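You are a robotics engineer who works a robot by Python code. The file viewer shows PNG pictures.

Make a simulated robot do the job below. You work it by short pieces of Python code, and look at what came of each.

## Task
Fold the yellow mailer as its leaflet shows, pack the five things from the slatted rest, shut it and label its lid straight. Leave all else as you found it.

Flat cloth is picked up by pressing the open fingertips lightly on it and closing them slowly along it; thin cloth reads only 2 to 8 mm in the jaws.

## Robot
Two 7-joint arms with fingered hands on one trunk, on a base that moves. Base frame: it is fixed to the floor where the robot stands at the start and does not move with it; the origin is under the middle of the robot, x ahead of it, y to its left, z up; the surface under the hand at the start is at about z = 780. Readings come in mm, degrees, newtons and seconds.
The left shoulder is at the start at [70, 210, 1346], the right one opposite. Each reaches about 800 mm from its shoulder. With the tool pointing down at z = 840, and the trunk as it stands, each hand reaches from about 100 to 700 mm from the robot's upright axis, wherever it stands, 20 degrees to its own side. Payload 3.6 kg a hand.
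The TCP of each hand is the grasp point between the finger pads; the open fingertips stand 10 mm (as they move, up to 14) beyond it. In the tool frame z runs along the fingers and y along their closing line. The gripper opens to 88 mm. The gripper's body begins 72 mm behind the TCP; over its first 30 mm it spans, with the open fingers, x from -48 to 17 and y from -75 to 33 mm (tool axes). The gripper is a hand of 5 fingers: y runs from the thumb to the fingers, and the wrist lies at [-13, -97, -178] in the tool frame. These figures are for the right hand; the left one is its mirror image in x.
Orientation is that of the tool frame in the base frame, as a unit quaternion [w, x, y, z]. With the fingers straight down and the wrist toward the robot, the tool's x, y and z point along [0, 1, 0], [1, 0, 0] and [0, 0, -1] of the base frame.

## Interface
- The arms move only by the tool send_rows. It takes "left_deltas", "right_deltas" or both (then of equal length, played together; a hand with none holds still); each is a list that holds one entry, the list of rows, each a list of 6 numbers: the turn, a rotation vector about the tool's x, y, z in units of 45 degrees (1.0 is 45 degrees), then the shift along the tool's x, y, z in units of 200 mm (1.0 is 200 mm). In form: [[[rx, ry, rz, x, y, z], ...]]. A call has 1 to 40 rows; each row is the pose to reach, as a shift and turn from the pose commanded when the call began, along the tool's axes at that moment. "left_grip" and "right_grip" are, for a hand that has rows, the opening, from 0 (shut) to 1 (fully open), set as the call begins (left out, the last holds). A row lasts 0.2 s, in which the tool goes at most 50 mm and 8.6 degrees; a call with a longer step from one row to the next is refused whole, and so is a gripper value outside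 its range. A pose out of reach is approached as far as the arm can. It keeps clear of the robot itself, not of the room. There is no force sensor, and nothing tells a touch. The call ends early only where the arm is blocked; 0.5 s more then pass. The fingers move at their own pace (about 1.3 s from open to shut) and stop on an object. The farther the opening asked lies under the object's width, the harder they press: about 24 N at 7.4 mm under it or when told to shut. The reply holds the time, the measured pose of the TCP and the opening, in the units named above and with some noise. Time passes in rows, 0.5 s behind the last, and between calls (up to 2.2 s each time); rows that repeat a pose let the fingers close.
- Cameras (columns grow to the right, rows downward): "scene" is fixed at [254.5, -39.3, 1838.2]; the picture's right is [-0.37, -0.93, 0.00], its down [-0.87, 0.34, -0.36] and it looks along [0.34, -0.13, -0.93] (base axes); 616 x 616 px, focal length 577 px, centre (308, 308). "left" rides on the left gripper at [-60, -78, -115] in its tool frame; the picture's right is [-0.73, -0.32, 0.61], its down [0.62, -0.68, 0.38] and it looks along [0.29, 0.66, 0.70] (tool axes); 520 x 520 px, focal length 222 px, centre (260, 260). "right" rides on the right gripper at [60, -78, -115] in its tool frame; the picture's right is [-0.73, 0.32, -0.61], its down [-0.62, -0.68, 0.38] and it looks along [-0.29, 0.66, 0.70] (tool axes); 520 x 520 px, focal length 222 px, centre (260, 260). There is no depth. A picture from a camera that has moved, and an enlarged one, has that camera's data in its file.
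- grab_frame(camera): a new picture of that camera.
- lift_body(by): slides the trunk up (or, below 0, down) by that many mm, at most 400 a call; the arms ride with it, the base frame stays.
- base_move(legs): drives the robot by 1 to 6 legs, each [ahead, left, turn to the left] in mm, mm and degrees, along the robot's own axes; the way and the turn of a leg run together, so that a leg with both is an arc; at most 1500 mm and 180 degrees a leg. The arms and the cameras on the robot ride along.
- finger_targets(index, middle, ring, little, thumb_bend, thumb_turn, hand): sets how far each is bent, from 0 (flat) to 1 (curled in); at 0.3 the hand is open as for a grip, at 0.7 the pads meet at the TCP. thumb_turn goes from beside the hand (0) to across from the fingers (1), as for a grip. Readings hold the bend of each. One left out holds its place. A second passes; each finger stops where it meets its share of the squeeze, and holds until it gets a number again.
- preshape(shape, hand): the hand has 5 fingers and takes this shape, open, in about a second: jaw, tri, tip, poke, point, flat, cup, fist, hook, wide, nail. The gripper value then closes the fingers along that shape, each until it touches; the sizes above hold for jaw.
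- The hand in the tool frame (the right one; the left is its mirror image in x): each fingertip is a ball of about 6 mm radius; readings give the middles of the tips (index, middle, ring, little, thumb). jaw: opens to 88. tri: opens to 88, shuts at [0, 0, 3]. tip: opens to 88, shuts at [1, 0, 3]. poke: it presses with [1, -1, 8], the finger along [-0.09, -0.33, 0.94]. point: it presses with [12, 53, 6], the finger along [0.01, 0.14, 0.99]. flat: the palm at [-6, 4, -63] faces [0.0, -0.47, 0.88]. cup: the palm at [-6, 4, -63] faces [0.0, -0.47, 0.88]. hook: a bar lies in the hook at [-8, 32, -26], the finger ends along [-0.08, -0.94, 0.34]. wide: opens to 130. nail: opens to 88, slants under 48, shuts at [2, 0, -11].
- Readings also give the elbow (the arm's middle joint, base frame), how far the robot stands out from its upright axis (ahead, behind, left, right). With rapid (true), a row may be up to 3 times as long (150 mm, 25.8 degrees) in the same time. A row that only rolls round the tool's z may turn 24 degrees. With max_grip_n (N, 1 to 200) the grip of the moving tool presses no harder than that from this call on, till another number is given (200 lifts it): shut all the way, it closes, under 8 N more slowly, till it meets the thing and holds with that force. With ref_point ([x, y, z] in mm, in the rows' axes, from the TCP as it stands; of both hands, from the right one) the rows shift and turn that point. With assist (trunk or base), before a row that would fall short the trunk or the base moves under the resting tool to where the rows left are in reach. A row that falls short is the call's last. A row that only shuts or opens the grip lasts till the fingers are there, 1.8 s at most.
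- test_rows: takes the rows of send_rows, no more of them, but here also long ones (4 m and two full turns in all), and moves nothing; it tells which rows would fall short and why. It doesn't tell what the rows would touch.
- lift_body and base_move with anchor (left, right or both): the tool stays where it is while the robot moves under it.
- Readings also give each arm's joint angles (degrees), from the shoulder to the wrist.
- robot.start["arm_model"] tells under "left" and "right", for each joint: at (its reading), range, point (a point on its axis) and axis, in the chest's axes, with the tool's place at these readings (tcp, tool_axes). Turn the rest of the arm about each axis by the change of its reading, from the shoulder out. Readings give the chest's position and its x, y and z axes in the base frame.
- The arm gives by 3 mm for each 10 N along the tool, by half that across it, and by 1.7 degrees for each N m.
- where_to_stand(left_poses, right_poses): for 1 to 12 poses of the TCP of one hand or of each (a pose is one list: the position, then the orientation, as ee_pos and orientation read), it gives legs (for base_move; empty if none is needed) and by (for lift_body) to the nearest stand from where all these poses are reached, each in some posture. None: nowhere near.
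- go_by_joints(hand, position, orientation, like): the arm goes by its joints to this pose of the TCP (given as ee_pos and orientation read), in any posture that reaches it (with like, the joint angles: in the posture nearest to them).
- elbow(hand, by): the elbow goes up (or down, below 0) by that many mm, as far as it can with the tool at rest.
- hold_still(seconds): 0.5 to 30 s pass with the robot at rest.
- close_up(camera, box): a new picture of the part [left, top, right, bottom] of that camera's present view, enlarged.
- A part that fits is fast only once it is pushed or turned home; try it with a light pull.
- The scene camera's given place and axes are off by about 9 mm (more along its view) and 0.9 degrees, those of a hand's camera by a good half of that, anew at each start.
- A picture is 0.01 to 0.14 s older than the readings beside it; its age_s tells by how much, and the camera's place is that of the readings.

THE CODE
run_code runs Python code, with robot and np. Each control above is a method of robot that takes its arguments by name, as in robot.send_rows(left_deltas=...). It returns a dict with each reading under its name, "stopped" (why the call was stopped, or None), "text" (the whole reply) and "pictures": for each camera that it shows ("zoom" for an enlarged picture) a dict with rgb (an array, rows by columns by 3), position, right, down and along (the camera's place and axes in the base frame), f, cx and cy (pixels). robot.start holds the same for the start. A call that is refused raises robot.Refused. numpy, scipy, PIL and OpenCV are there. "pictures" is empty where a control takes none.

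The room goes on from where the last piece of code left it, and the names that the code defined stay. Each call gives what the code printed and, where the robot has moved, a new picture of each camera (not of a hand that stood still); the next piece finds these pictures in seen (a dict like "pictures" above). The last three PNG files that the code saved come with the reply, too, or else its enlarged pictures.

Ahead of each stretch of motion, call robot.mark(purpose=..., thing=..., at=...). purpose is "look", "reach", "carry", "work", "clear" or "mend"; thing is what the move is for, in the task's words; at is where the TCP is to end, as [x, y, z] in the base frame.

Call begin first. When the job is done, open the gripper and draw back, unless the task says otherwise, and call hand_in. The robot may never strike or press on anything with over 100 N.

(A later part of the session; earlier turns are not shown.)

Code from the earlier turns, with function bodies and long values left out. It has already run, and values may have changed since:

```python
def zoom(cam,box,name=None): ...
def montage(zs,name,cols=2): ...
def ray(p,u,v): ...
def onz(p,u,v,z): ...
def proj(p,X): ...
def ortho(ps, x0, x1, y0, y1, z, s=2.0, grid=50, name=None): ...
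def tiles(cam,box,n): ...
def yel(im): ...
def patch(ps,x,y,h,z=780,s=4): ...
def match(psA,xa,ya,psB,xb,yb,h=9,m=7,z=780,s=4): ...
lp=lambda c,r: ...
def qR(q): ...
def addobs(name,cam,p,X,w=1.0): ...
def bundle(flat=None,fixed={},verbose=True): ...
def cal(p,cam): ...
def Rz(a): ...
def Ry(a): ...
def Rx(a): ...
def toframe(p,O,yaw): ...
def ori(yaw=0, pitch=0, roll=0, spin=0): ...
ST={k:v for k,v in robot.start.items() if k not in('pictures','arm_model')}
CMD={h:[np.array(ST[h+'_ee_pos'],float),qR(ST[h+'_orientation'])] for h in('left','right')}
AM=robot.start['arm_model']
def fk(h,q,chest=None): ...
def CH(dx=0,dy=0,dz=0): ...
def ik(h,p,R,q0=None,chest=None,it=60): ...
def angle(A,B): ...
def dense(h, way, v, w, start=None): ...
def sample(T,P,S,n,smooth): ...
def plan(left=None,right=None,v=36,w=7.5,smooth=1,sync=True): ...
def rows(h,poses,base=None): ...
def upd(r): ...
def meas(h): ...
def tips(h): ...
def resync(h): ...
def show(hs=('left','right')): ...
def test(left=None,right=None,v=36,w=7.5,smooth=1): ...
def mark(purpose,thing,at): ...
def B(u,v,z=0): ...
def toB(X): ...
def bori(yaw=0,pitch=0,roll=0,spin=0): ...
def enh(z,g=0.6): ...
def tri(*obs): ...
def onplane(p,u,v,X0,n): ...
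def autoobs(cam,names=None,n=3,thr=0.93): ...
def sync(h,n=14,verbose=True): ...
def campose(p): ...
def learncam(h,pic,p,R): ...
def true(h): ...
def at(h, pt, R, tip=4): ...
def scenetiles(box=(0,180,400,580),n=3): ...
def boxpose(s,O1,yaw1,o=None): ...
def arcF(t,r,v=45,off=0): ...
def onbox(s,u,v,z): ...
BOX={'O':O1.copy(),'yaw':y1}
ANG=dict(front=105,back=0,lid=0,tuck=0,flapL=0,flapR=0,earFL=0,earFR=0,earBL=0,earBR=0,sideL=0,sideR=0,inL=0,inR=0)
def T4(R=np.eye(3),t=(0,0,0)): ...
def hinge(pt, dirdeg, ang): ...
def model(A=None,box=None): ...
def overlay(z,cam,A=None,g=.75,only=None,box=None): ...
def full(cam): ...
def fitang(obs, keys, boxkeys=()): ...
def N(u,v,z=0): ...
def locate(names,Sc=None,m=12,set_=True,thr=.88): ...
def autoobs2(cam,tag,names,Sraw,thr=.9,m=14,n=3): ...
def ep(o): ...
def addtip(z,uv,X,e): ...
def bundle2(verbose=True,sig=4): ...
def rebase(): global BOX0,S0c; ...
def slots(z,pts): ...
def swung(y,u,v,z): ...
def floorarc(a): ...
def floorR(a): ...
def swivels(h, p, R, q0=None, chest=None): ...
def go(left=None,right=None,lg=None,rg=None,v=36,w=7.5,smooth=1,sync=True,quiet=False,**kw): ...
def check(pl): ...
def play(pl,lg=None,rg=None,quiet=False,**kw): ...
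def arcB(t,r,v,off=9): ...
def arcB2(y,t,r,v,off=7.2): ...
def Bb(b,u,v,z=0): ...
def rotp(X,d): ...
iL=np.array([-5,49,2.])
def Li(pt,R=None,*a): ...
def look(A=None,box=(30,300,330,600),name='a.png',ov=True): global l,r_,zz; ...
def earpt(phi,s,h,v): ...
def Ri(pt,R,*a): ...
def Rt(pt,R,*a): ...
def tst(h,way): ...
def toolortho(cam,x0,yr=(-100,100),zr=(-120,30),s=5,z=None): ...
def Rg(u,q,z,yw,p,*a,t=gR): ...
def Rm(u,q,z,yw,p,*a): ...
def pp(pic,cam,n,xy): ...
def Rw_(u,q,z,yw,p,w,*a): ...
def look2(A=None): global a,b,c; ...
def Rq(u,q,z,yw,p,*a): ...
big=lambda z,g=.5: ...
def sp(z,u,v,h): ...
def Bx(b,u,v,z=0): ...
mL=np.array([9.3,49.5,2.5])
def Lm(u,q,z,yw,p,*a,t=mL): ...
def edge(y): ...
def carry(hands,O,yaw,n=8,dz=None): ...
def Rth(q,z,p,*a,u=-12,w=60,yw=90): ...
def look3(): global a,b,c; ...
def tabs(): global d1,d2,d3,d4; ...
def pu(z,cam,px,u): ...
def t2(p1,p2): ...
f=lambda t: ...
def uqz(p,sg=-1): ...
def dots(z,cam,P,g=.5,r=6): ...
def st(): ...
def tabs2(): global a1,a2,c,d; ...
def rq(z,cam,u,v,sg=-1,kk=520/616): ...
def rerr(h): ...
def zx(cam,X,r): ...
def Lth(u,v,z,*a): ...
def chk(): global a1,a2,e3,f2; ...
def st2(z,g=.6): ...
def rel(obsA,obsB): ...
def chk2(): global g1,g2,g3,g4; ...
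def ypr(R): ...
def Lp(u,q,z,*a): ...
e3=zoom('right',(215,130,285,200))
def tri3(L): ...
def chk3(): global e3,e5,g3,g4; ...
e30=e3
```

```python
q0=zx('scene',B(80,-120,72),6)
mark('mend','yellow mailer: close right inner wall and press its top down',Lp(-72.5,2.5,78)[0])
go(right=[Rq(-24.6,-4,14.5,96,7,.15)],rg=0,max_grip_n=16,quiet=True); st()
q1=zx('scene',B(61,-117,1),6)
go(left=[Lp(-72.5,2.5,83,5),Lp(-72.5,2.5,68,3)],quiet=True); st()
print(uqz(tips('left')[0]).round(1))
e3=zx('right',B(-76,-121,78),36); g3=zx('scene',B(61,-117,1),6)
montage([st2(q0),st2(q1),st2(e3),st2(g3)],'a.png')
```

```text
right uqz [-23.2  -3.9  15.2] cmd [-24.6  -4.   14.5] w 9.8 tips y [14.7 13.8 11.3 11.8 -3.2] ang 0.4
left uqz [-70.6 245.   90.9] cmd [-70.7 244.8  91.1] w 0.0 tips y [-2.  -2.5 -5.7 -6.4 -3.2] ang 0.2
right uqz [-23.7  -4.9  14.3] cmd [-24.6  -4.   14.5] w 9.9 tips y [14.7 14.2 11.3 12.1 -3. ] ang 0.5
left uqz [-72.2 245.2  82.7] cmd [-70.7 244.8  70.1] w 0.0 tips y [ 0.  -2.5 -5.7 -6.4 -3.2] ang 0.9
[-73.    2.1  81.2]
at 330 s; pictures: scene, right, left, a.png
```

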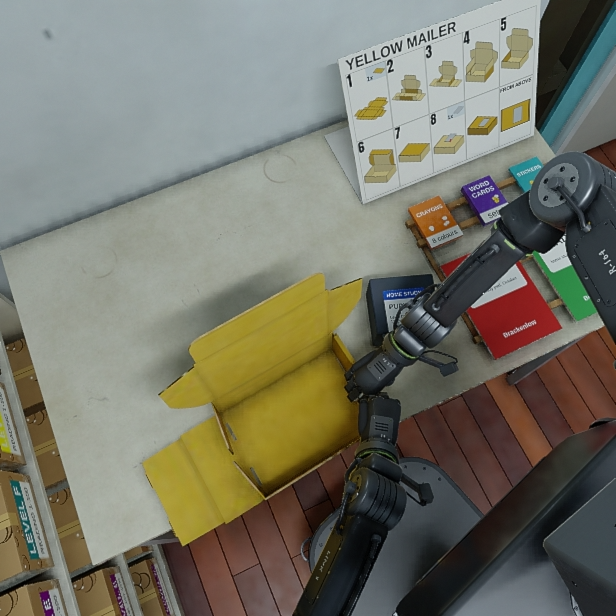

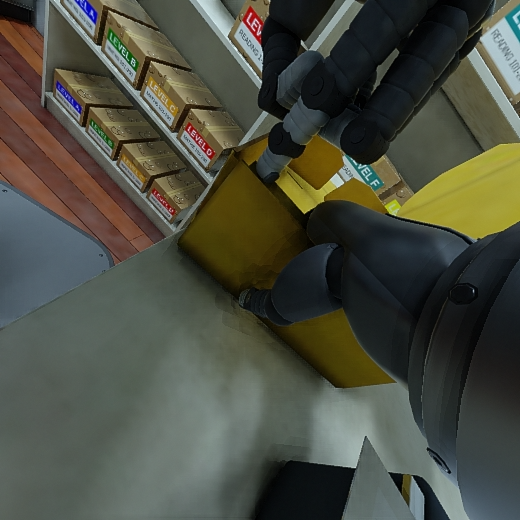

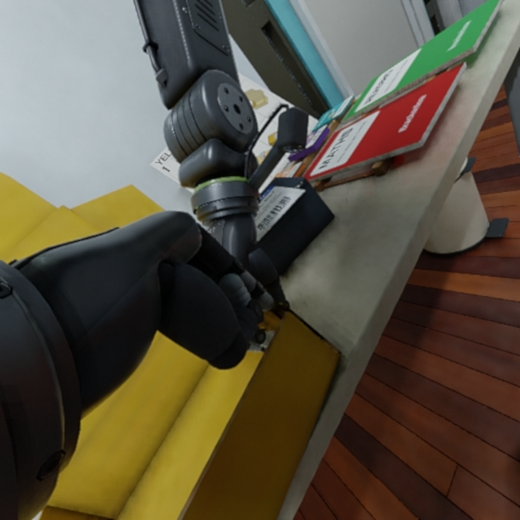

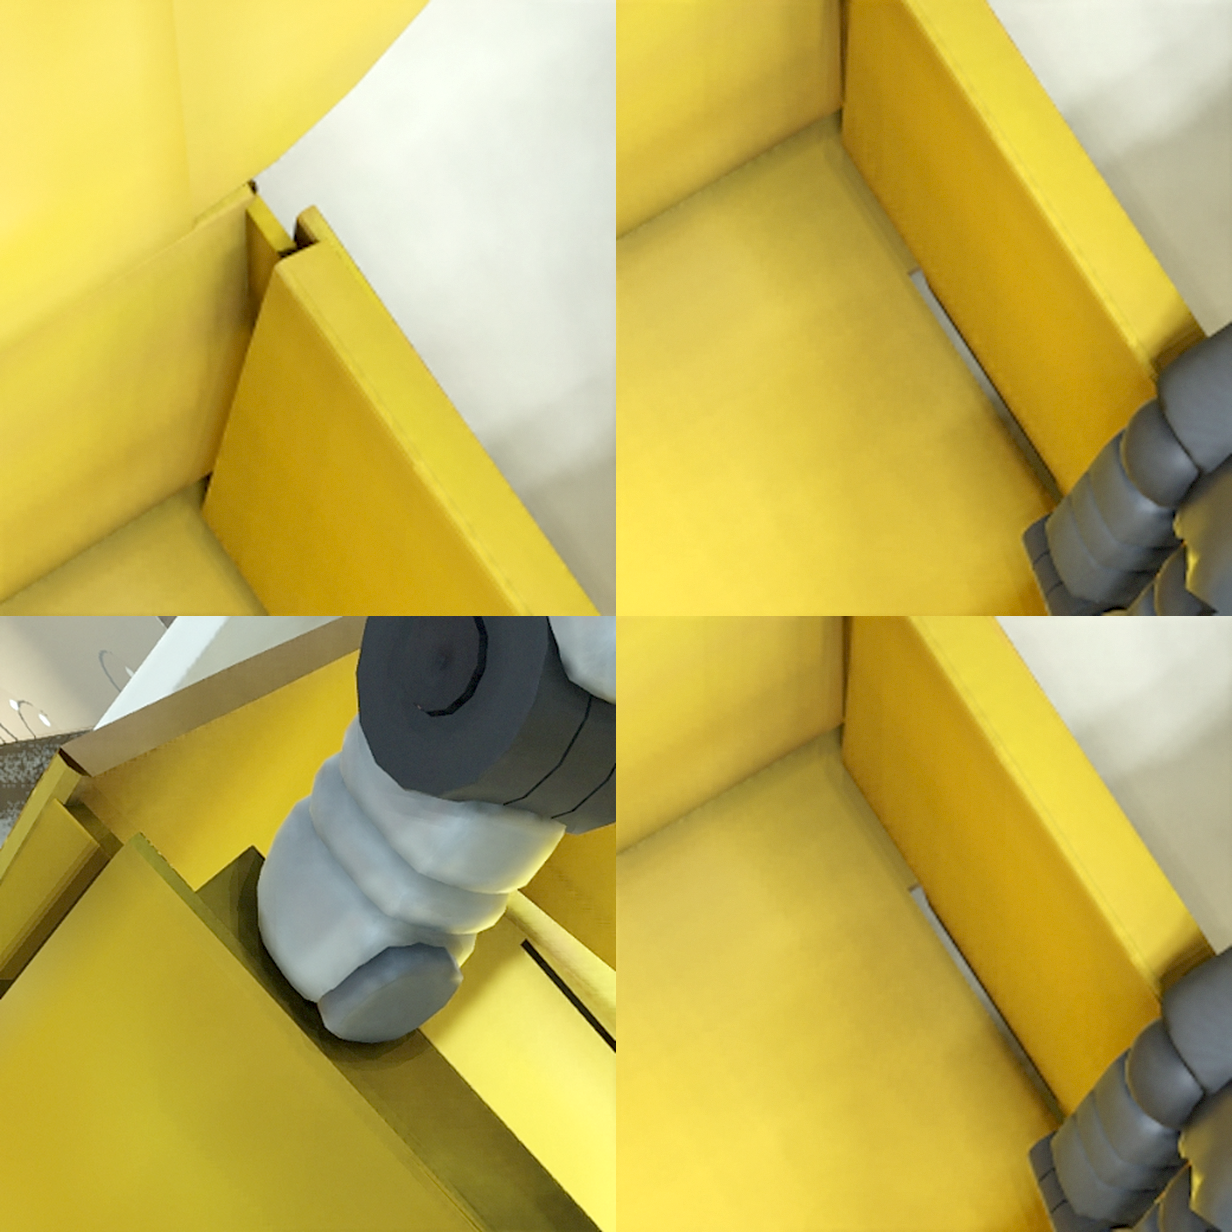

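```python
g4=zx('left',B(-82,-122,76),16); e3=zx('right',B(-82,-122,76),16); q0=zx('scene',B(80,-120,72),6)
montage([st2(g4),st2(e3),st2(q0),st2(e30)],'a.png')
```

```text
at 330 s; pictures: a.png
```

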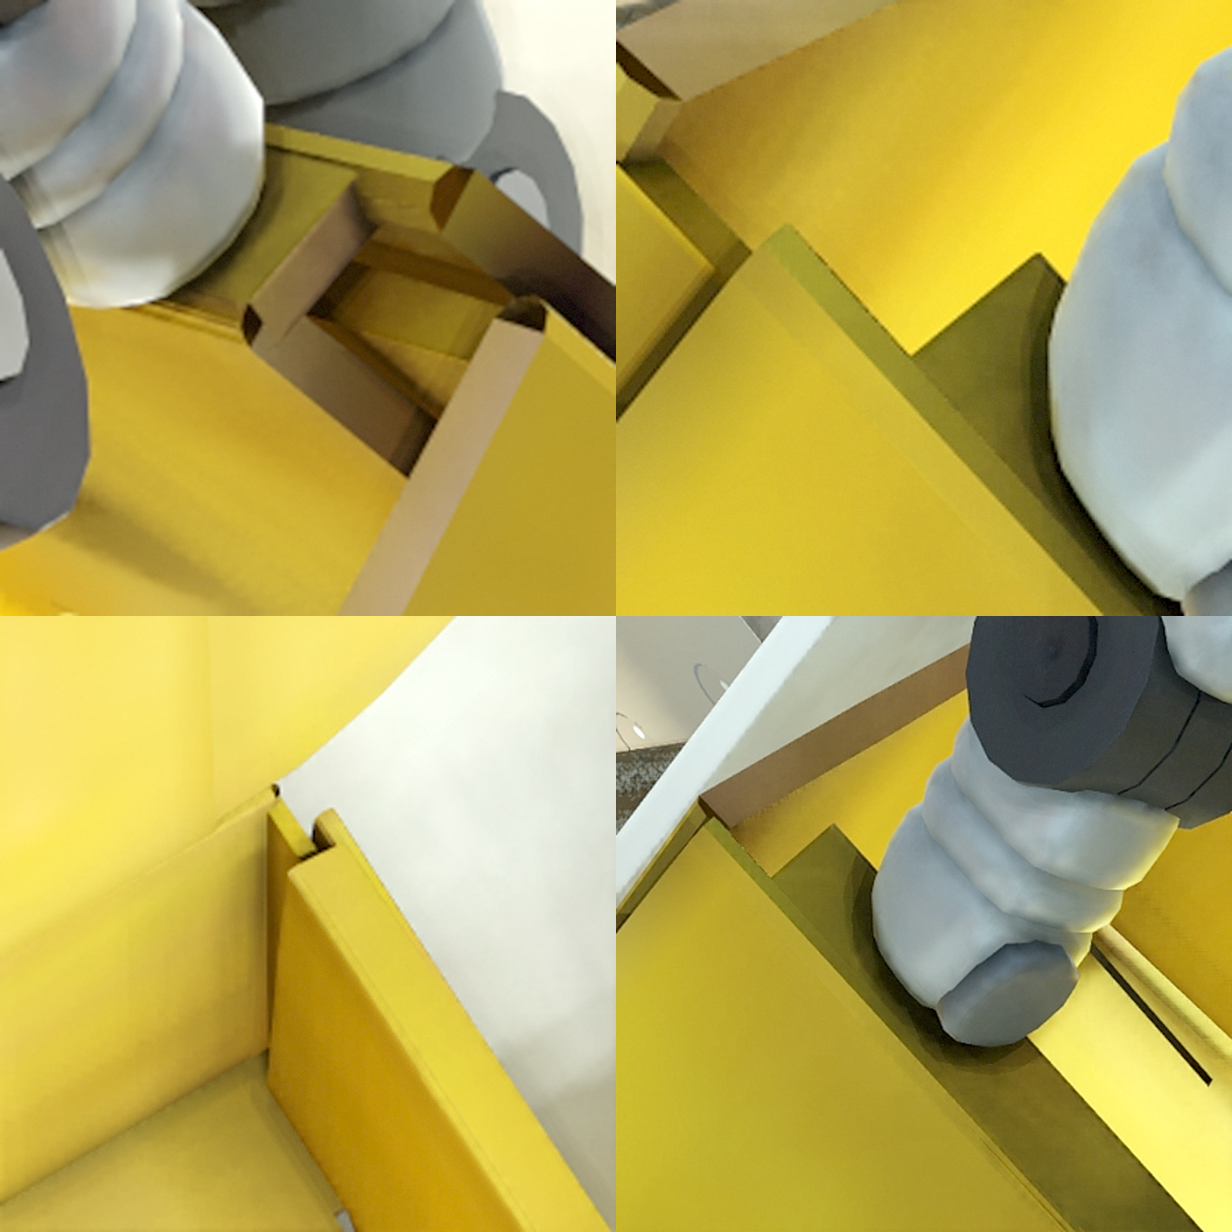

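```python
e31=e3; q00=q0
go(right=[(CMD['right'][0],CMD['right'][1])],rg=0,max_grip_n=8,quiet=True)
go(left=[Lp(-72,3.2,63.5,1.5)],quiet=True); st()
print(uqz(tips('left')[0]).round(1))
g4=zx('left',B(-82,-122,76),16); e3=zx('right',B(-82,-122,76),16); q0=zx('scene',B(80,-120,72),6); g3=zx('scene',B(61,-117,1),6)
montage([st2(g4),st2(e3),st2(q0),st2(g3)],'a.png')
```

```text
right uqz [-25.4  -3.6  13.9] cmd [-24.6  -4.   14.5] w 10.2 tips y [14.7 14.1 12.4 12.1 -3.8] ang 0.2
left uqz [-72.1 244.   82. ] cmd [-70.2 244.1  65.6] w 0.0 tips y [ 0.  -2.5 -5.7 -6.4 -3.2] ang 1.3
[-72.9   3.3  80.5]
at 333 s; pictures: scene, a.png
```

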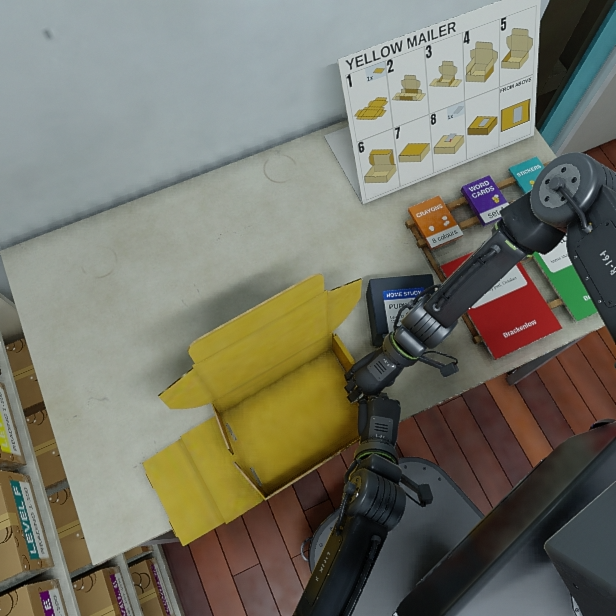

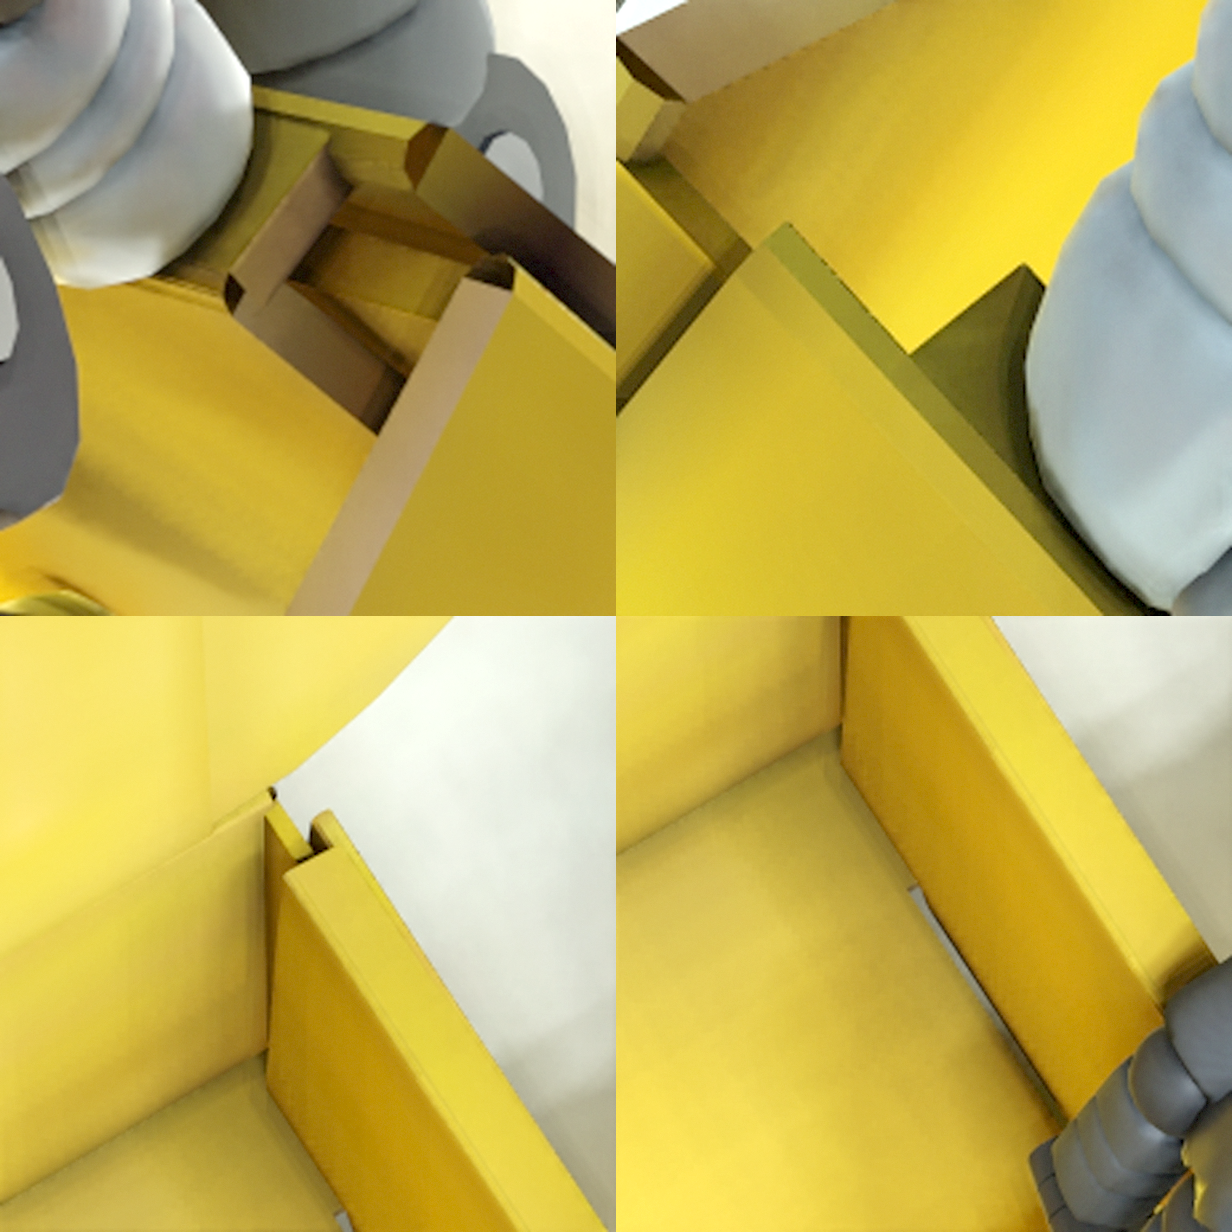

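```python
mark('work','yellow mailer: press right wall home',Rq(-25,-3.5,11,96,2)[0])
go(right=[Rq(-24.8,-3.6,14.3,96,7,.12),Rq(-25,-3,13.5,96,1,.3),Rq(-25,-3,5.5,96,1,2)],rg=0,max_grip_n=200,w=2,quiet=True); st()
print(uqz(tips('left')[0]).round(1),rerr('right'))
def chk4():
    global g4,e3,q0,g3
    g4=zx('left',B(-82,-122,76),16); e3=zx('right',B(-82,-122,76),16); q0=zx('scene',B(80,-120,72),6); g3=zx('scene',B(61,-117,1),6)
    montage([st2(g4),st2(e3),st2(q0),st2(g3)],'a.png')
chk4()
```

```text
right uqz [-26.3  -3.1  13.4] cmd [-25.   -3.    5.5] w 8.8 tips y [12.5 11.7  9.9 11.1 -3.8] ang 0.4
left uqz [-74.7 244.5  80.6] cmd [-70.2 244.1  65.6] w 0.0 tips y [ 2.8 -2.5 -5.7 -6.4 -2.2] ang 1.3
[-73.1   0.9  79. ] [ 0.3 -0.3 -0. ]
at 336 s; pictures: scene, right, a.png
```

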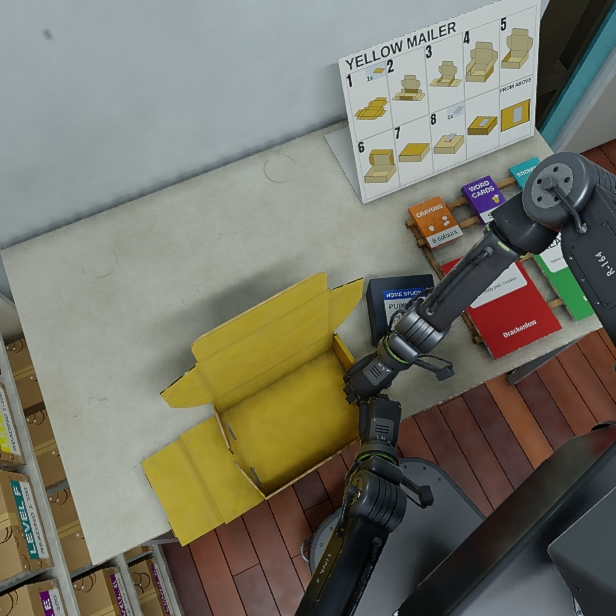

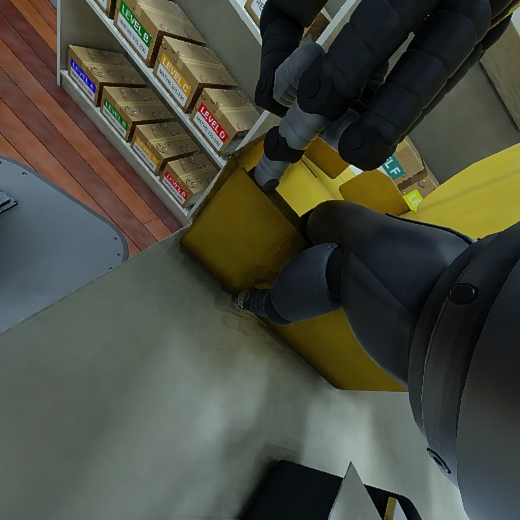

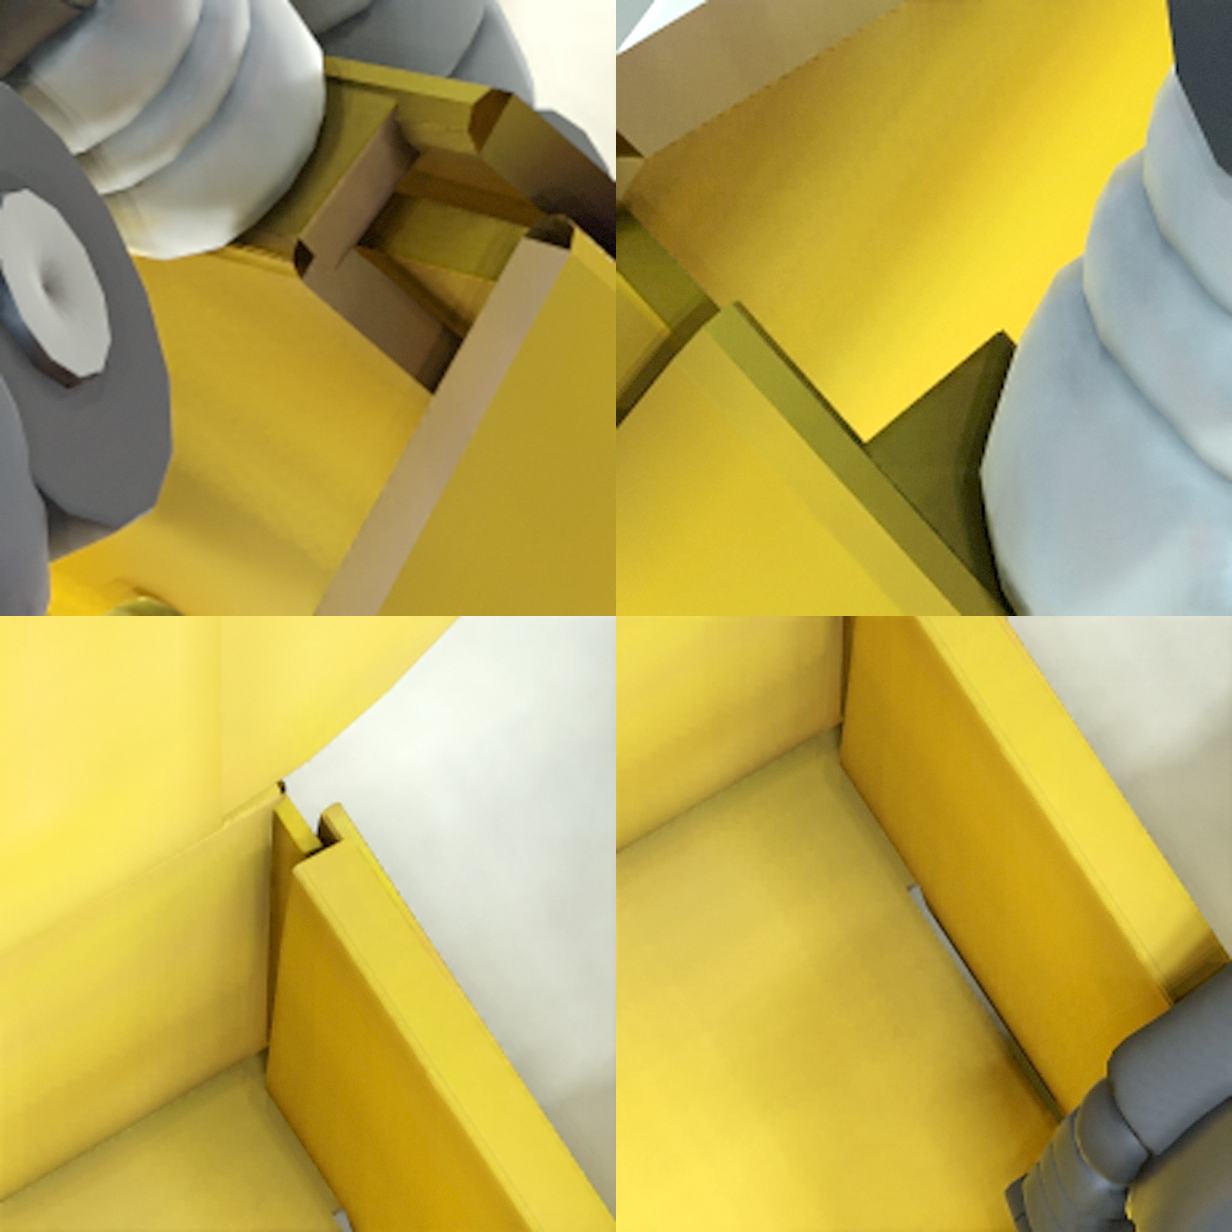

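```python
def onu(z_,cam,uv,u0,sg=-1):
    O,D=rq(z_,cam,*uv,sg=sg); return O+D*(u0-O[0])/D[0]
print(uqz(cal(g4,'left')['position']))
for nm,uv,u0 in(('strip top inner',(298,240),-82),('strip top outer',(397,103),-82),('strip under inner',(352,248),-82),('strip under outer',(417,152),-82),('inner face top',(300,277),-82),('inner face low',(433,394),-81.5),('inner back face',(470,338),-81.5),
    ('cap a',(470,112),-85),('cap b',(492,90),-85),('cap c',(512,92),-85),('cap d',(478,150),-85),('outer low',(616,178),-85)):
    print(nm,onu(g4,'left',uv,u0).round(1))
```

```text
[-200.    31.5  162.7]
strip top inner [-82.    0.8  77.7]
strip top outer [-82.   -5.2  76.7]
strip under inner [-82.   -0.1  75.5]
strip under outer [-82.   -4.3  74.9]
inner face top [-82.    1.8  76.9]
inner face low [-81.5   2.1  69.1]
inner back face [-81.5  -0.3  68.7]
cap a [-85.   -5.7  76. ]
cap b [-85.   -6.8  75.6]
cap c [-85.   -7.2  74.8]
cap d [-85.   -4.8  74.9]
outer low [-85.   -7.2  69. ]
at 336 s; pictures: none, as the robot has not moved
```

```python
mark('work','yellow mailer: check that the right tabs hold',Lp(-72.5,2.5,88)[0])
go(left=[Lp(-72.5,3,66,1),Lp(-73,2.5,82,3),Lp(-73,2.5,88,5)],right=[Rq(-25,-2.5,17,96,3,4)],rg=.3,quiet=True,sync=False); st(); chk4()
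```

```text
right uqz [-25.   -2.4  17.3] cmd [-25.   -2.5  17. ] w 27.1 tips y [ 18.8  19.1  18.5  21.  -20.4] ang 0.1
left uqz [-71.2 245.1  90.1] cmd [-71.2 244.8  90.1] w 0.0 tips y [ 1.4 -2.5 -5.7 -6.4 -2.2] ang 0.2
at 339 s; pictures: scene, right, left, a.png
```

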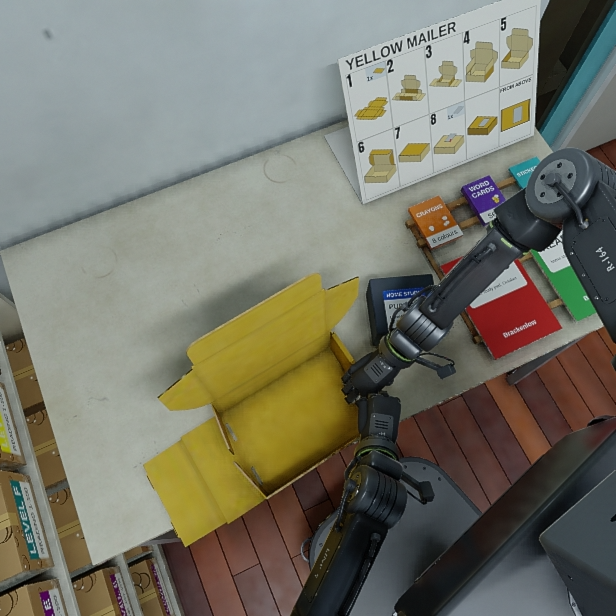

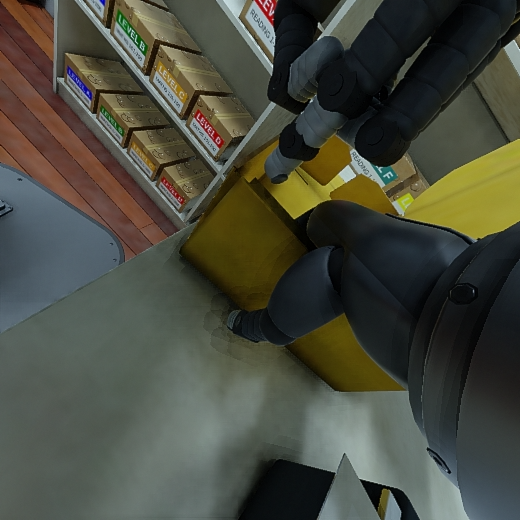

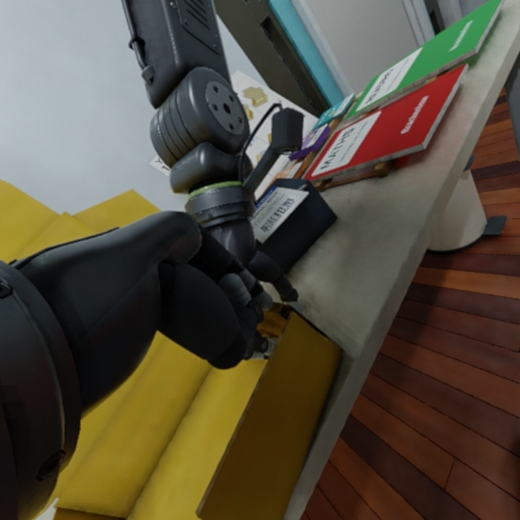

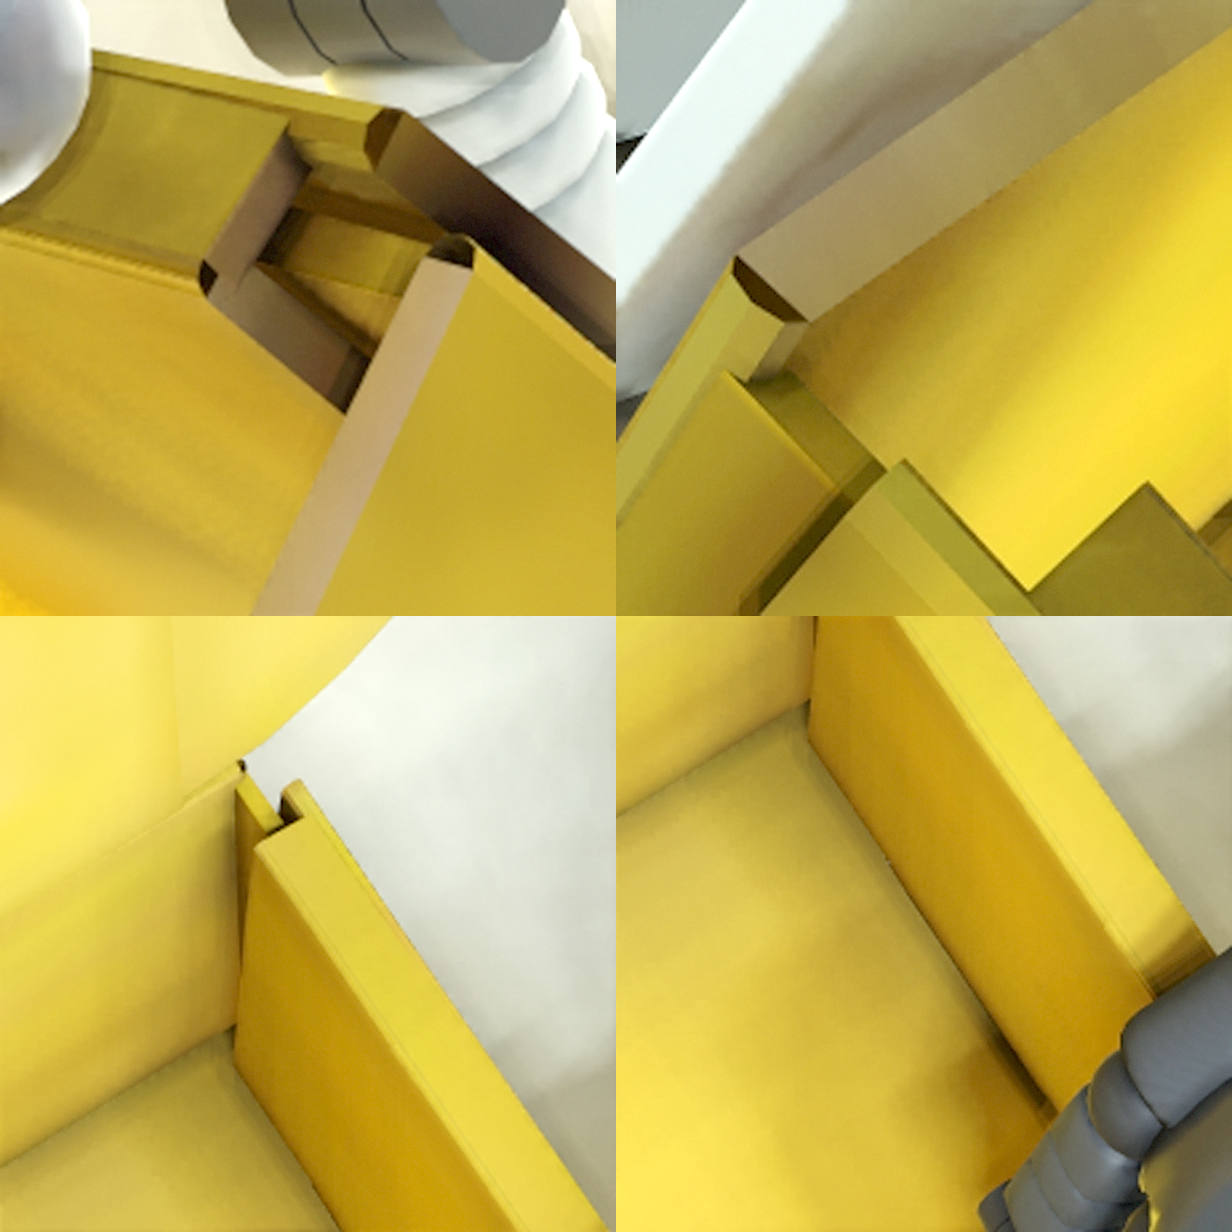

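```python
P=[onu(g4,'left',uv,-81) for uv in((203,260),(288,120))]; print(np.round(P,1),np.degrees(np.arctan2(P[0][2]-P[1][2],P[0][1]-P[1][1])))
P=[onu(g4,'left',uv,-81) for uv in((207,297),(345,414))]; print(np.round(P,1))
print(np.array([uqz(t) for t in tips('right')]).round(1))
a=zoom('scene',(300,325,420,445)); b=zoom('scene',(190,400,310,520)); l=full('left'); h3=zx('scene',B(-45,-117,1),6)
montage([big(a,.6),big(b,.6),big(l),st2(h3)],'a.png')
```

```text
[[-81.    3.1  80.3]
 [-81.   -2.7  79.7]] 5.962961720065645
[[-81.    4.1  79.4]
 [-81.    4.5  71.5]]
[[-32.1  15.9  15.4]
 [-17.   17.8  15.7]
 [ -3.6  18.4  18.2]
 [  7.5  21.6  28.8]
 [-23.4 -22.6  14. ]]
at 339 s; pictures: a.png
```

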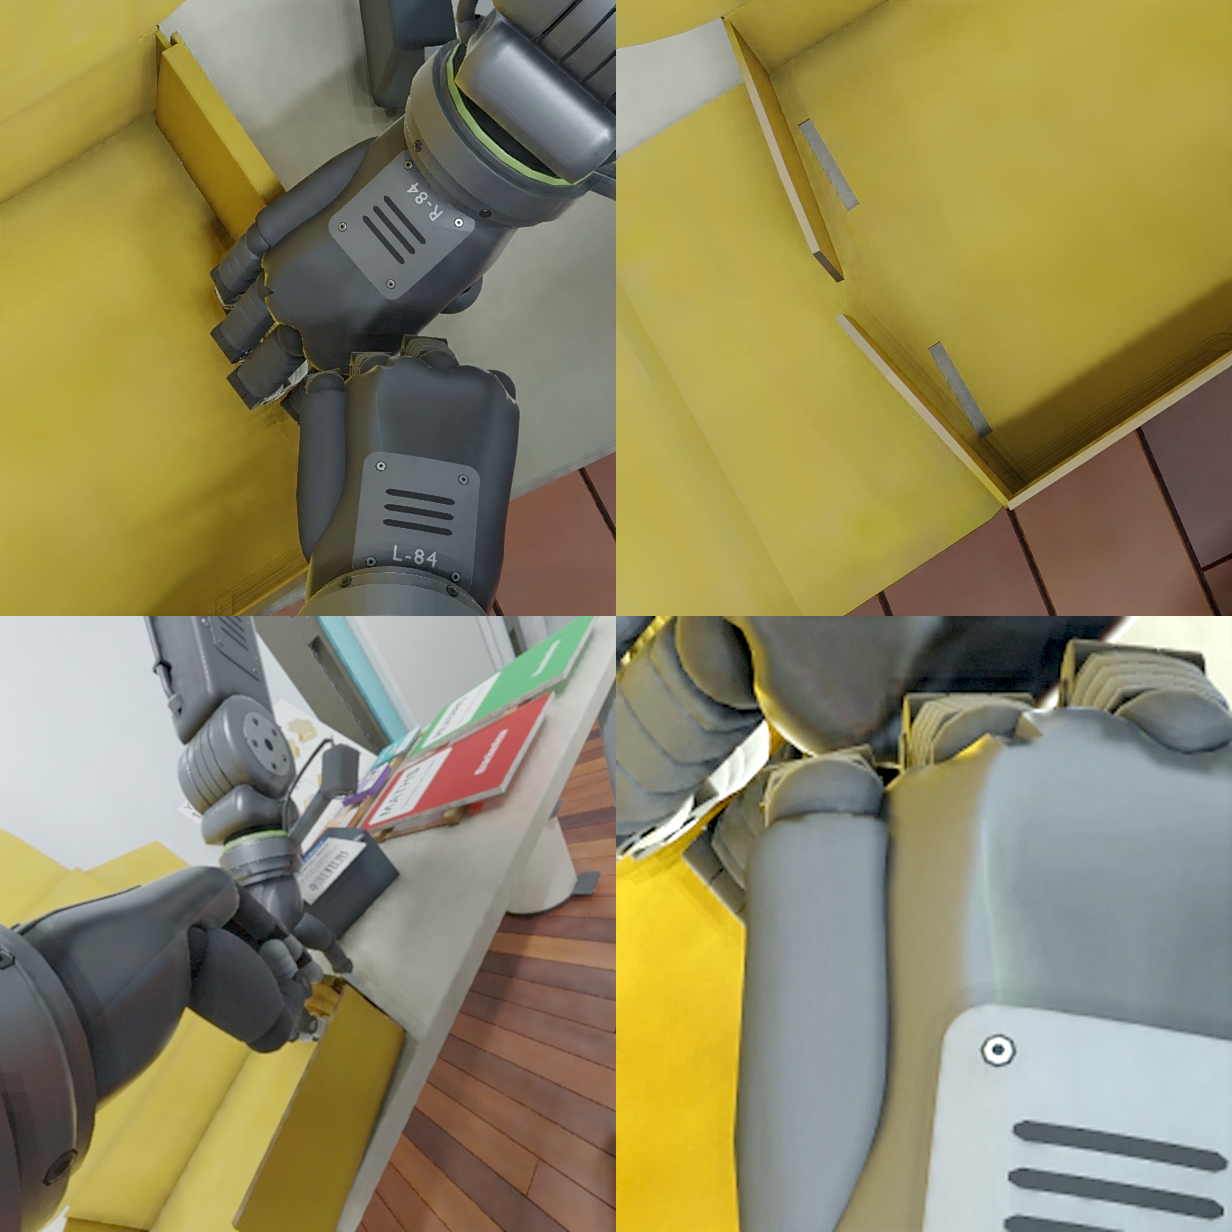

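```python
c=zoom('right',(160,130,420,390)); 
obs=[(a,'scene',(176,31),'sideR',(75.5,86,-1.35)),
(b,'scene',(393,510),'front',(75.5,-122,-1.35)),(b,'scene',(108,18),'back',(75,122,-1.35)),(b,'scene',(213,165),'floor',(45,119)),(b,'scene',(344,390),'floor',(-45,119)),
(b,'scene',(226,316),'earFL',(81,57)),(b,'scene',(224,278),'earBL',(81,-57))]
ANG['topR']=84; ANG['sideR']=90
try: fitang(obs,['front','back','earFL','earBL'],['x','y','yaw'])
except Exception as e: print(e)
Fr,Po=model(); print([toB(p).round(0) for p in Po['earFL']]); print([toB(p).round(0) for p in Po['earBL']])
for v_ in(-124,0,124,260):
    us=np.arange(-120,60); print(v_,us[np.argmax([B(u_,v_,0)[0]>edge(B(u_,v_,0)[1]) for u_ in us])])
s=zoom('scene',(130,330,400,600)); montage([overlay(b,'scene'),overlay(c,'right'),overlay(s,'scene')],'a.png')
```

```text
{'front': 85.0, 'back': 89.8, 'earFL': 78.9, 'earBL': 83.1} {'O': array([424.5, -99.3, 782.4]), 'yaw': np.float64(10.129644935785775), 'tilt': 0, 'roll': 0} res [0.4 0.6 4.2 0.3 0.2 0.7 4.4]
[array([-85., 122.,   3.]), array([ -8., 137.,  10.]), array([ -6., 138.,  12.]), array([-11., 138.,  64.]), array([-37., 133.,  74.]), array([-91., 122.,  73.])]
[array([ 85., 122.,   3.]), array([  7., 132.,   3.]), array([  5., 132.,   5.]), array([  5., 132.,  57.]), array([ 31., 129.,  70.]), array([ 85., 122.,  73.])]
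-124 -96
0 -79
124 -61
260 -43
at 339 s; pictures: a.png
```

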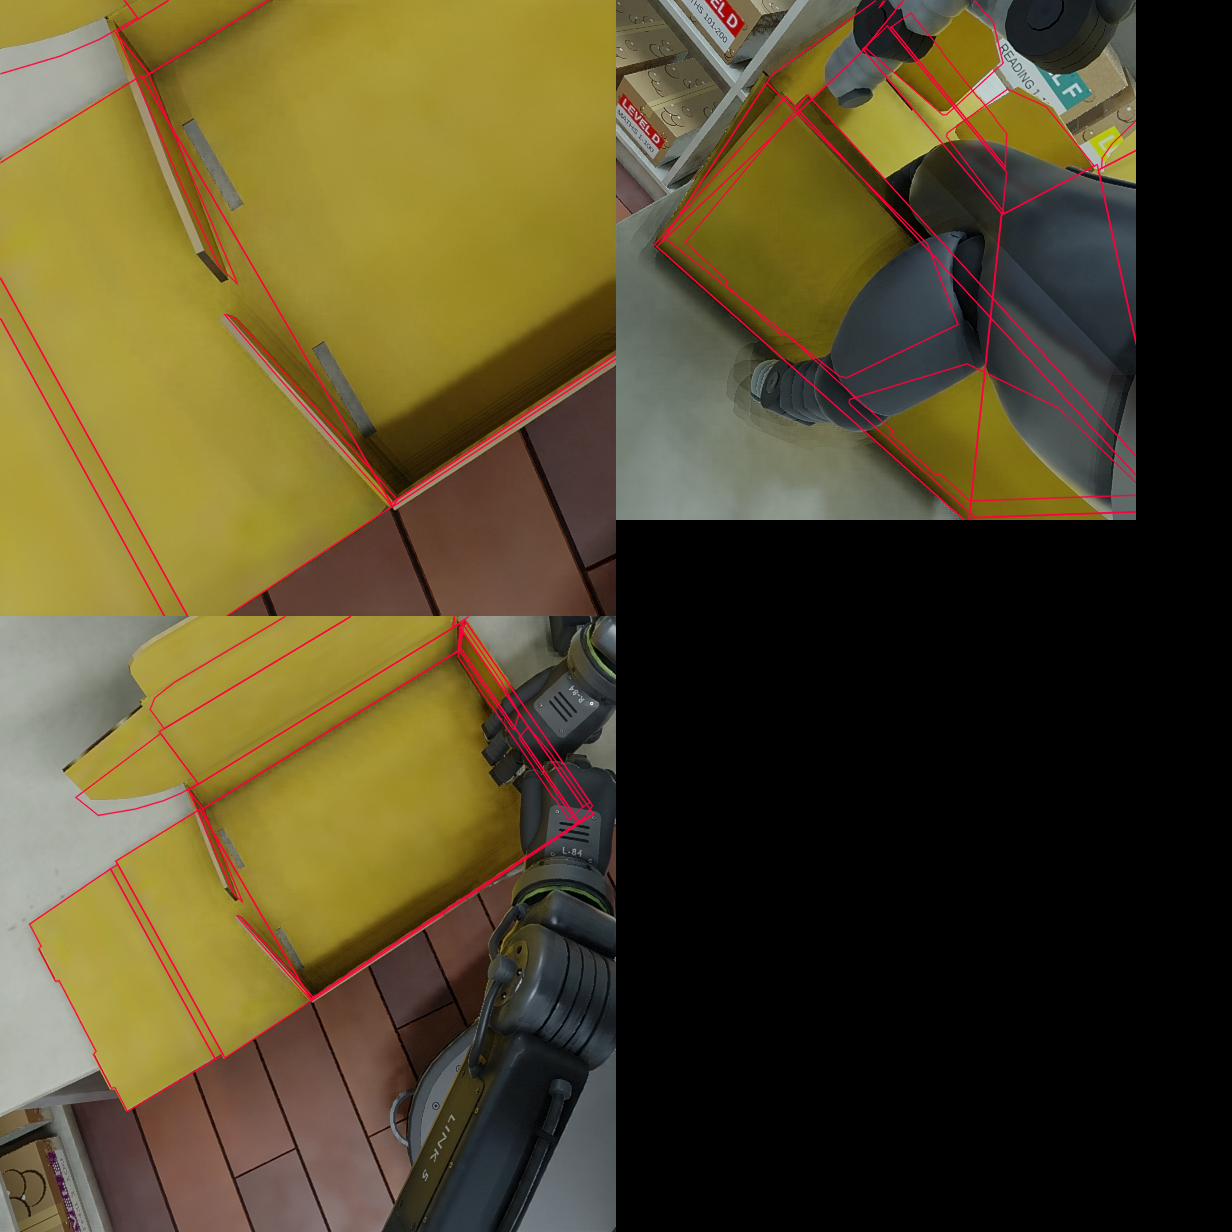

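```python
ANG['back']=86
Rr=bori(90,10); m60=np.array([-9.3,36,3.])
def Rf(u,v,z,*a): return (B(u,v,z)-Rr@m60,Rr,*a)
pr,Rr0=CMD['right']
wayR=[(pr+[0,0,45],Rr0,24),(B(-24,-120,104),bori(93,8)),Rf(-10,120,96),Rf(-8,157,88),Rf(-8,158,40,22),Rf(-8,150,32,14),Rf(-8,108,24,14),Rf(-8,108,11,5)]
tst('right',wayR)
pl_,Rl_=CMD['left']
wayL=[(pl_+[0,0,22],Rl_),(B(-105,-20,125),bori(-40,24)),(B(-135,200,105),bori(-36,34)),Lm(-130,-152,45,33,40,t=iL)]
tst('left',wayL)
print(iL,mL)
```

```text
20 1 ['every row is in reach']
15 1 ['every row is in reach']
[-5. 49.  2.] [ 9.3 49.5  2.5]
at 339 s; pictures: scene
```

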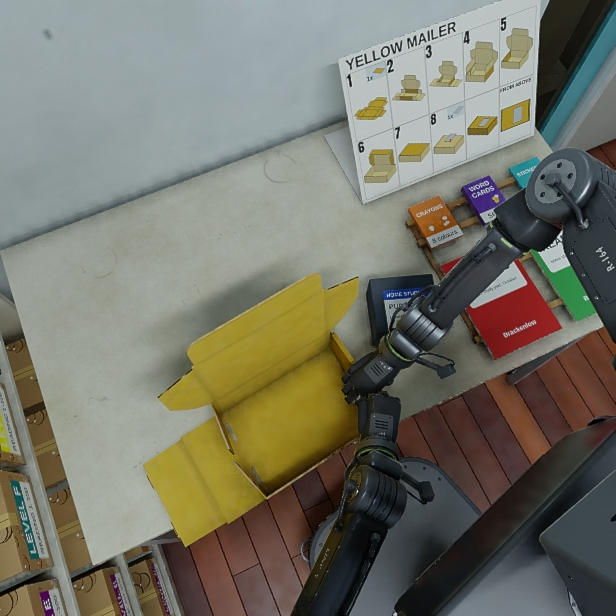

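```python
def armpath(h,way,v=36):
    pl=plan(**{h:way},v=v)[h]; q=np.array(ST[h+'_joint angles']); out=[]
    for p,R in pl:
        q,e,a_,pts=ik(h,p,R,q,it=14); out.append((q.copy(),e,a_,pts[3].copy(),pts[5].copy()))
    return out
sv=dict(BOX); BOX['O']=B(-25,0,0)
raise1=[Lm(-100,-150,-15,35,40,t=iL),Lm(-85,-143,-29,35,40,t=iL),Lm(-58,-132,-30,35,40,t=iL),Lm(-58,-134,0,35,40,t=iL),Lm(-58,-133,35,42,38,t=iL),Lm(-50,-110,83,52,35,t=iL),Lm(-30,-78,113,66,32,t=iL),Lm(-8,-41,129,80,30,t=iL),Lm(2,2,132,90,30,t=iL),Lm(2,38,119,90,30,t=iL)]
BOX.update(sv)
for o in armpath('left',wayL+raise1)[::2]: print(o[0].round(),round(o[1],1),round(o[2],1),'elbow',o[3].round(),'wrist',o[4].round())
tst('left',wayL+raise1)
print(AM['left']['range'])
```

```text
[  2.  26. -63. 125.  -6. -49.  24.] 0.0 0.0 elbow [ 55.  82. 989.] wrist [ 246. -138. 1024.]
[ -3.  39. -58. 134.  -7. -42.  28.] 0.0 0.0 elbow [  13.  134. 1021.] wrist [ 212.  -81. 1031.]
[-14.  53. -48. 137. -11. -27.  36.] 0.0 0.0 elbow [ -33.  180. 1075.] wrist [ 178.  -16. 1024.]
[-33.  60. -27. 133. -20.  -9.  47.] 0.0 0.0 elbow [ -78.  194. 1124.] wrist [ 149.   50. 1008.]
[-51.  58.  -4. 126. -22.  10.  50.] 0.0 0.0 elbow [-119.  178. 1148.] wrist [121. 116. 992.]
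[-55.  53.   6. 114. -21.  27.  50.] 0.0 0.0 elbow [-138.  159. 1146.] wrist [ 93. 176. 966.]
[-47.  47.   5.  96. -21.  43.  47.] 0.0 0.0 elbow [-131.  140. 1112.] wrist [ 65. 222. 911.]
[-35.  43.  -0.  74. -22.  58.  43.] 0.0 0.0 elbow [ -98.  133. 1073.] wrist [ 48. 257. 852.]
[-19.  37.  -9.  55. -26.  64.  41.] 0.0 0.0 elbow [ -40.  124. 1032.] wrist [ 78. 255. 798.]
[-24.  44.  -8.  71. -26.  56.  48.] 0.0 0.0 elbow [ -60.  147. 1058.] wrist [106. 263. 847.]
[-25.  57. -10.  86. -29.  53.  58.] 0.0 0.0 elbow [ -57.  195. 1108.] wrist [153. 280. 924.]
[-10.  63. -21.  89. -38.  57.  68.] 0.0 0.0 elbow [ -18.  222. 1123.] wrist [224. 281. 968.]
[ 10.  59. -34.  87. -49.  67.  76.] 0.0 0.0 elbow [  38.  226. 1109.] wrist [304. 266. 993.]
[ 25.  53. -49.  85. -52.  68.  78.] 0.0 0.0 elbow [  91.  218. 1098.] wrist [363. 214. 990.]
28 1 ['every row is in reach']
[[-66.0, 170.0], [-23.0, 147.0], [-147.0, 147.0], [2.0, 144.0], [-164.0, 164.0], [-81.0, 81.0], [-172.0, 172.0]]
at 339 s; pictures: scene
```

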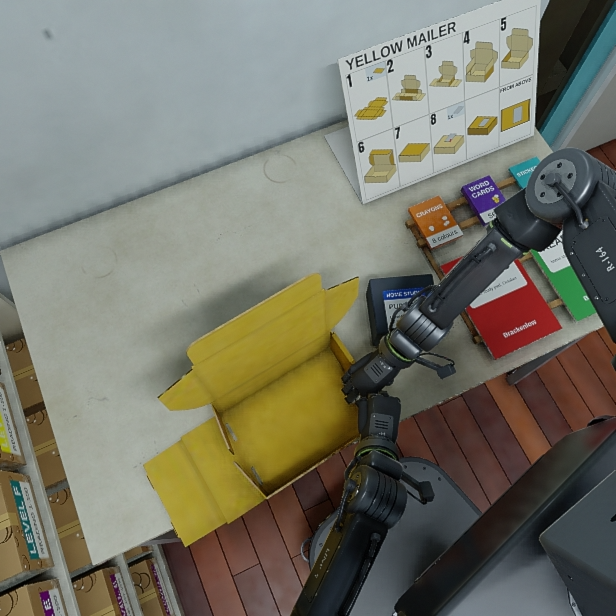

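```python
wayR1=[(pr+[0,0,1],Rr0,.35),(pr+[0,0,45],Rr0,24),(B(-24,-120,104),bori(93,8)),Rf(-10,120,96),Rf(-8,157,86)]
wayL=[(pl_+[0,0,22],Rl_),(B(-105,-20,125),bori(-40,24)),(B(-135,190,105),bori(-36,34)),Lm(-132,-142,45,33,40,t=iL)]
mark('reach','yellow mailer: left side wall and left ears',wayR1[-1][0])
go(left=wayL,right=wayR1,rg=.68,max_grip_n=200,sync=False,quiet=True)
upd(robot.preshape(shape='jaw',hand='left')); show(); print(ST['left_width'])
a=zoom('scene',(300,325,420,445)); s=zoom('scene',(130,330,400,600)); c=full('right'); l=full('left')
montage([big(a,.6),overlay(s,'scene'),overlay(c,'right'),overlay(l,'left')],'a.png')
```

```text
left at [215.3 161.3 796.6] err [ 1.4  1.8 -0.8] 0.4 deg w 81.4 q [-41.  46.   0.  82. -17.  52.  42.] elbow [-114.  138. 1094.]
right at [386.8  19.3 864.1] err [ 0.6  2.5 -1. ] 0.1 deg w 59.8 q [  71.    7. -115.   88.   50.  -18.   24.] elbow [ 475. -356. 1166.]
t 344.5 chest [65.3, -251.6, 1274.4]
81.4
at 345 s; pictures: scene, right, left, a.png
```

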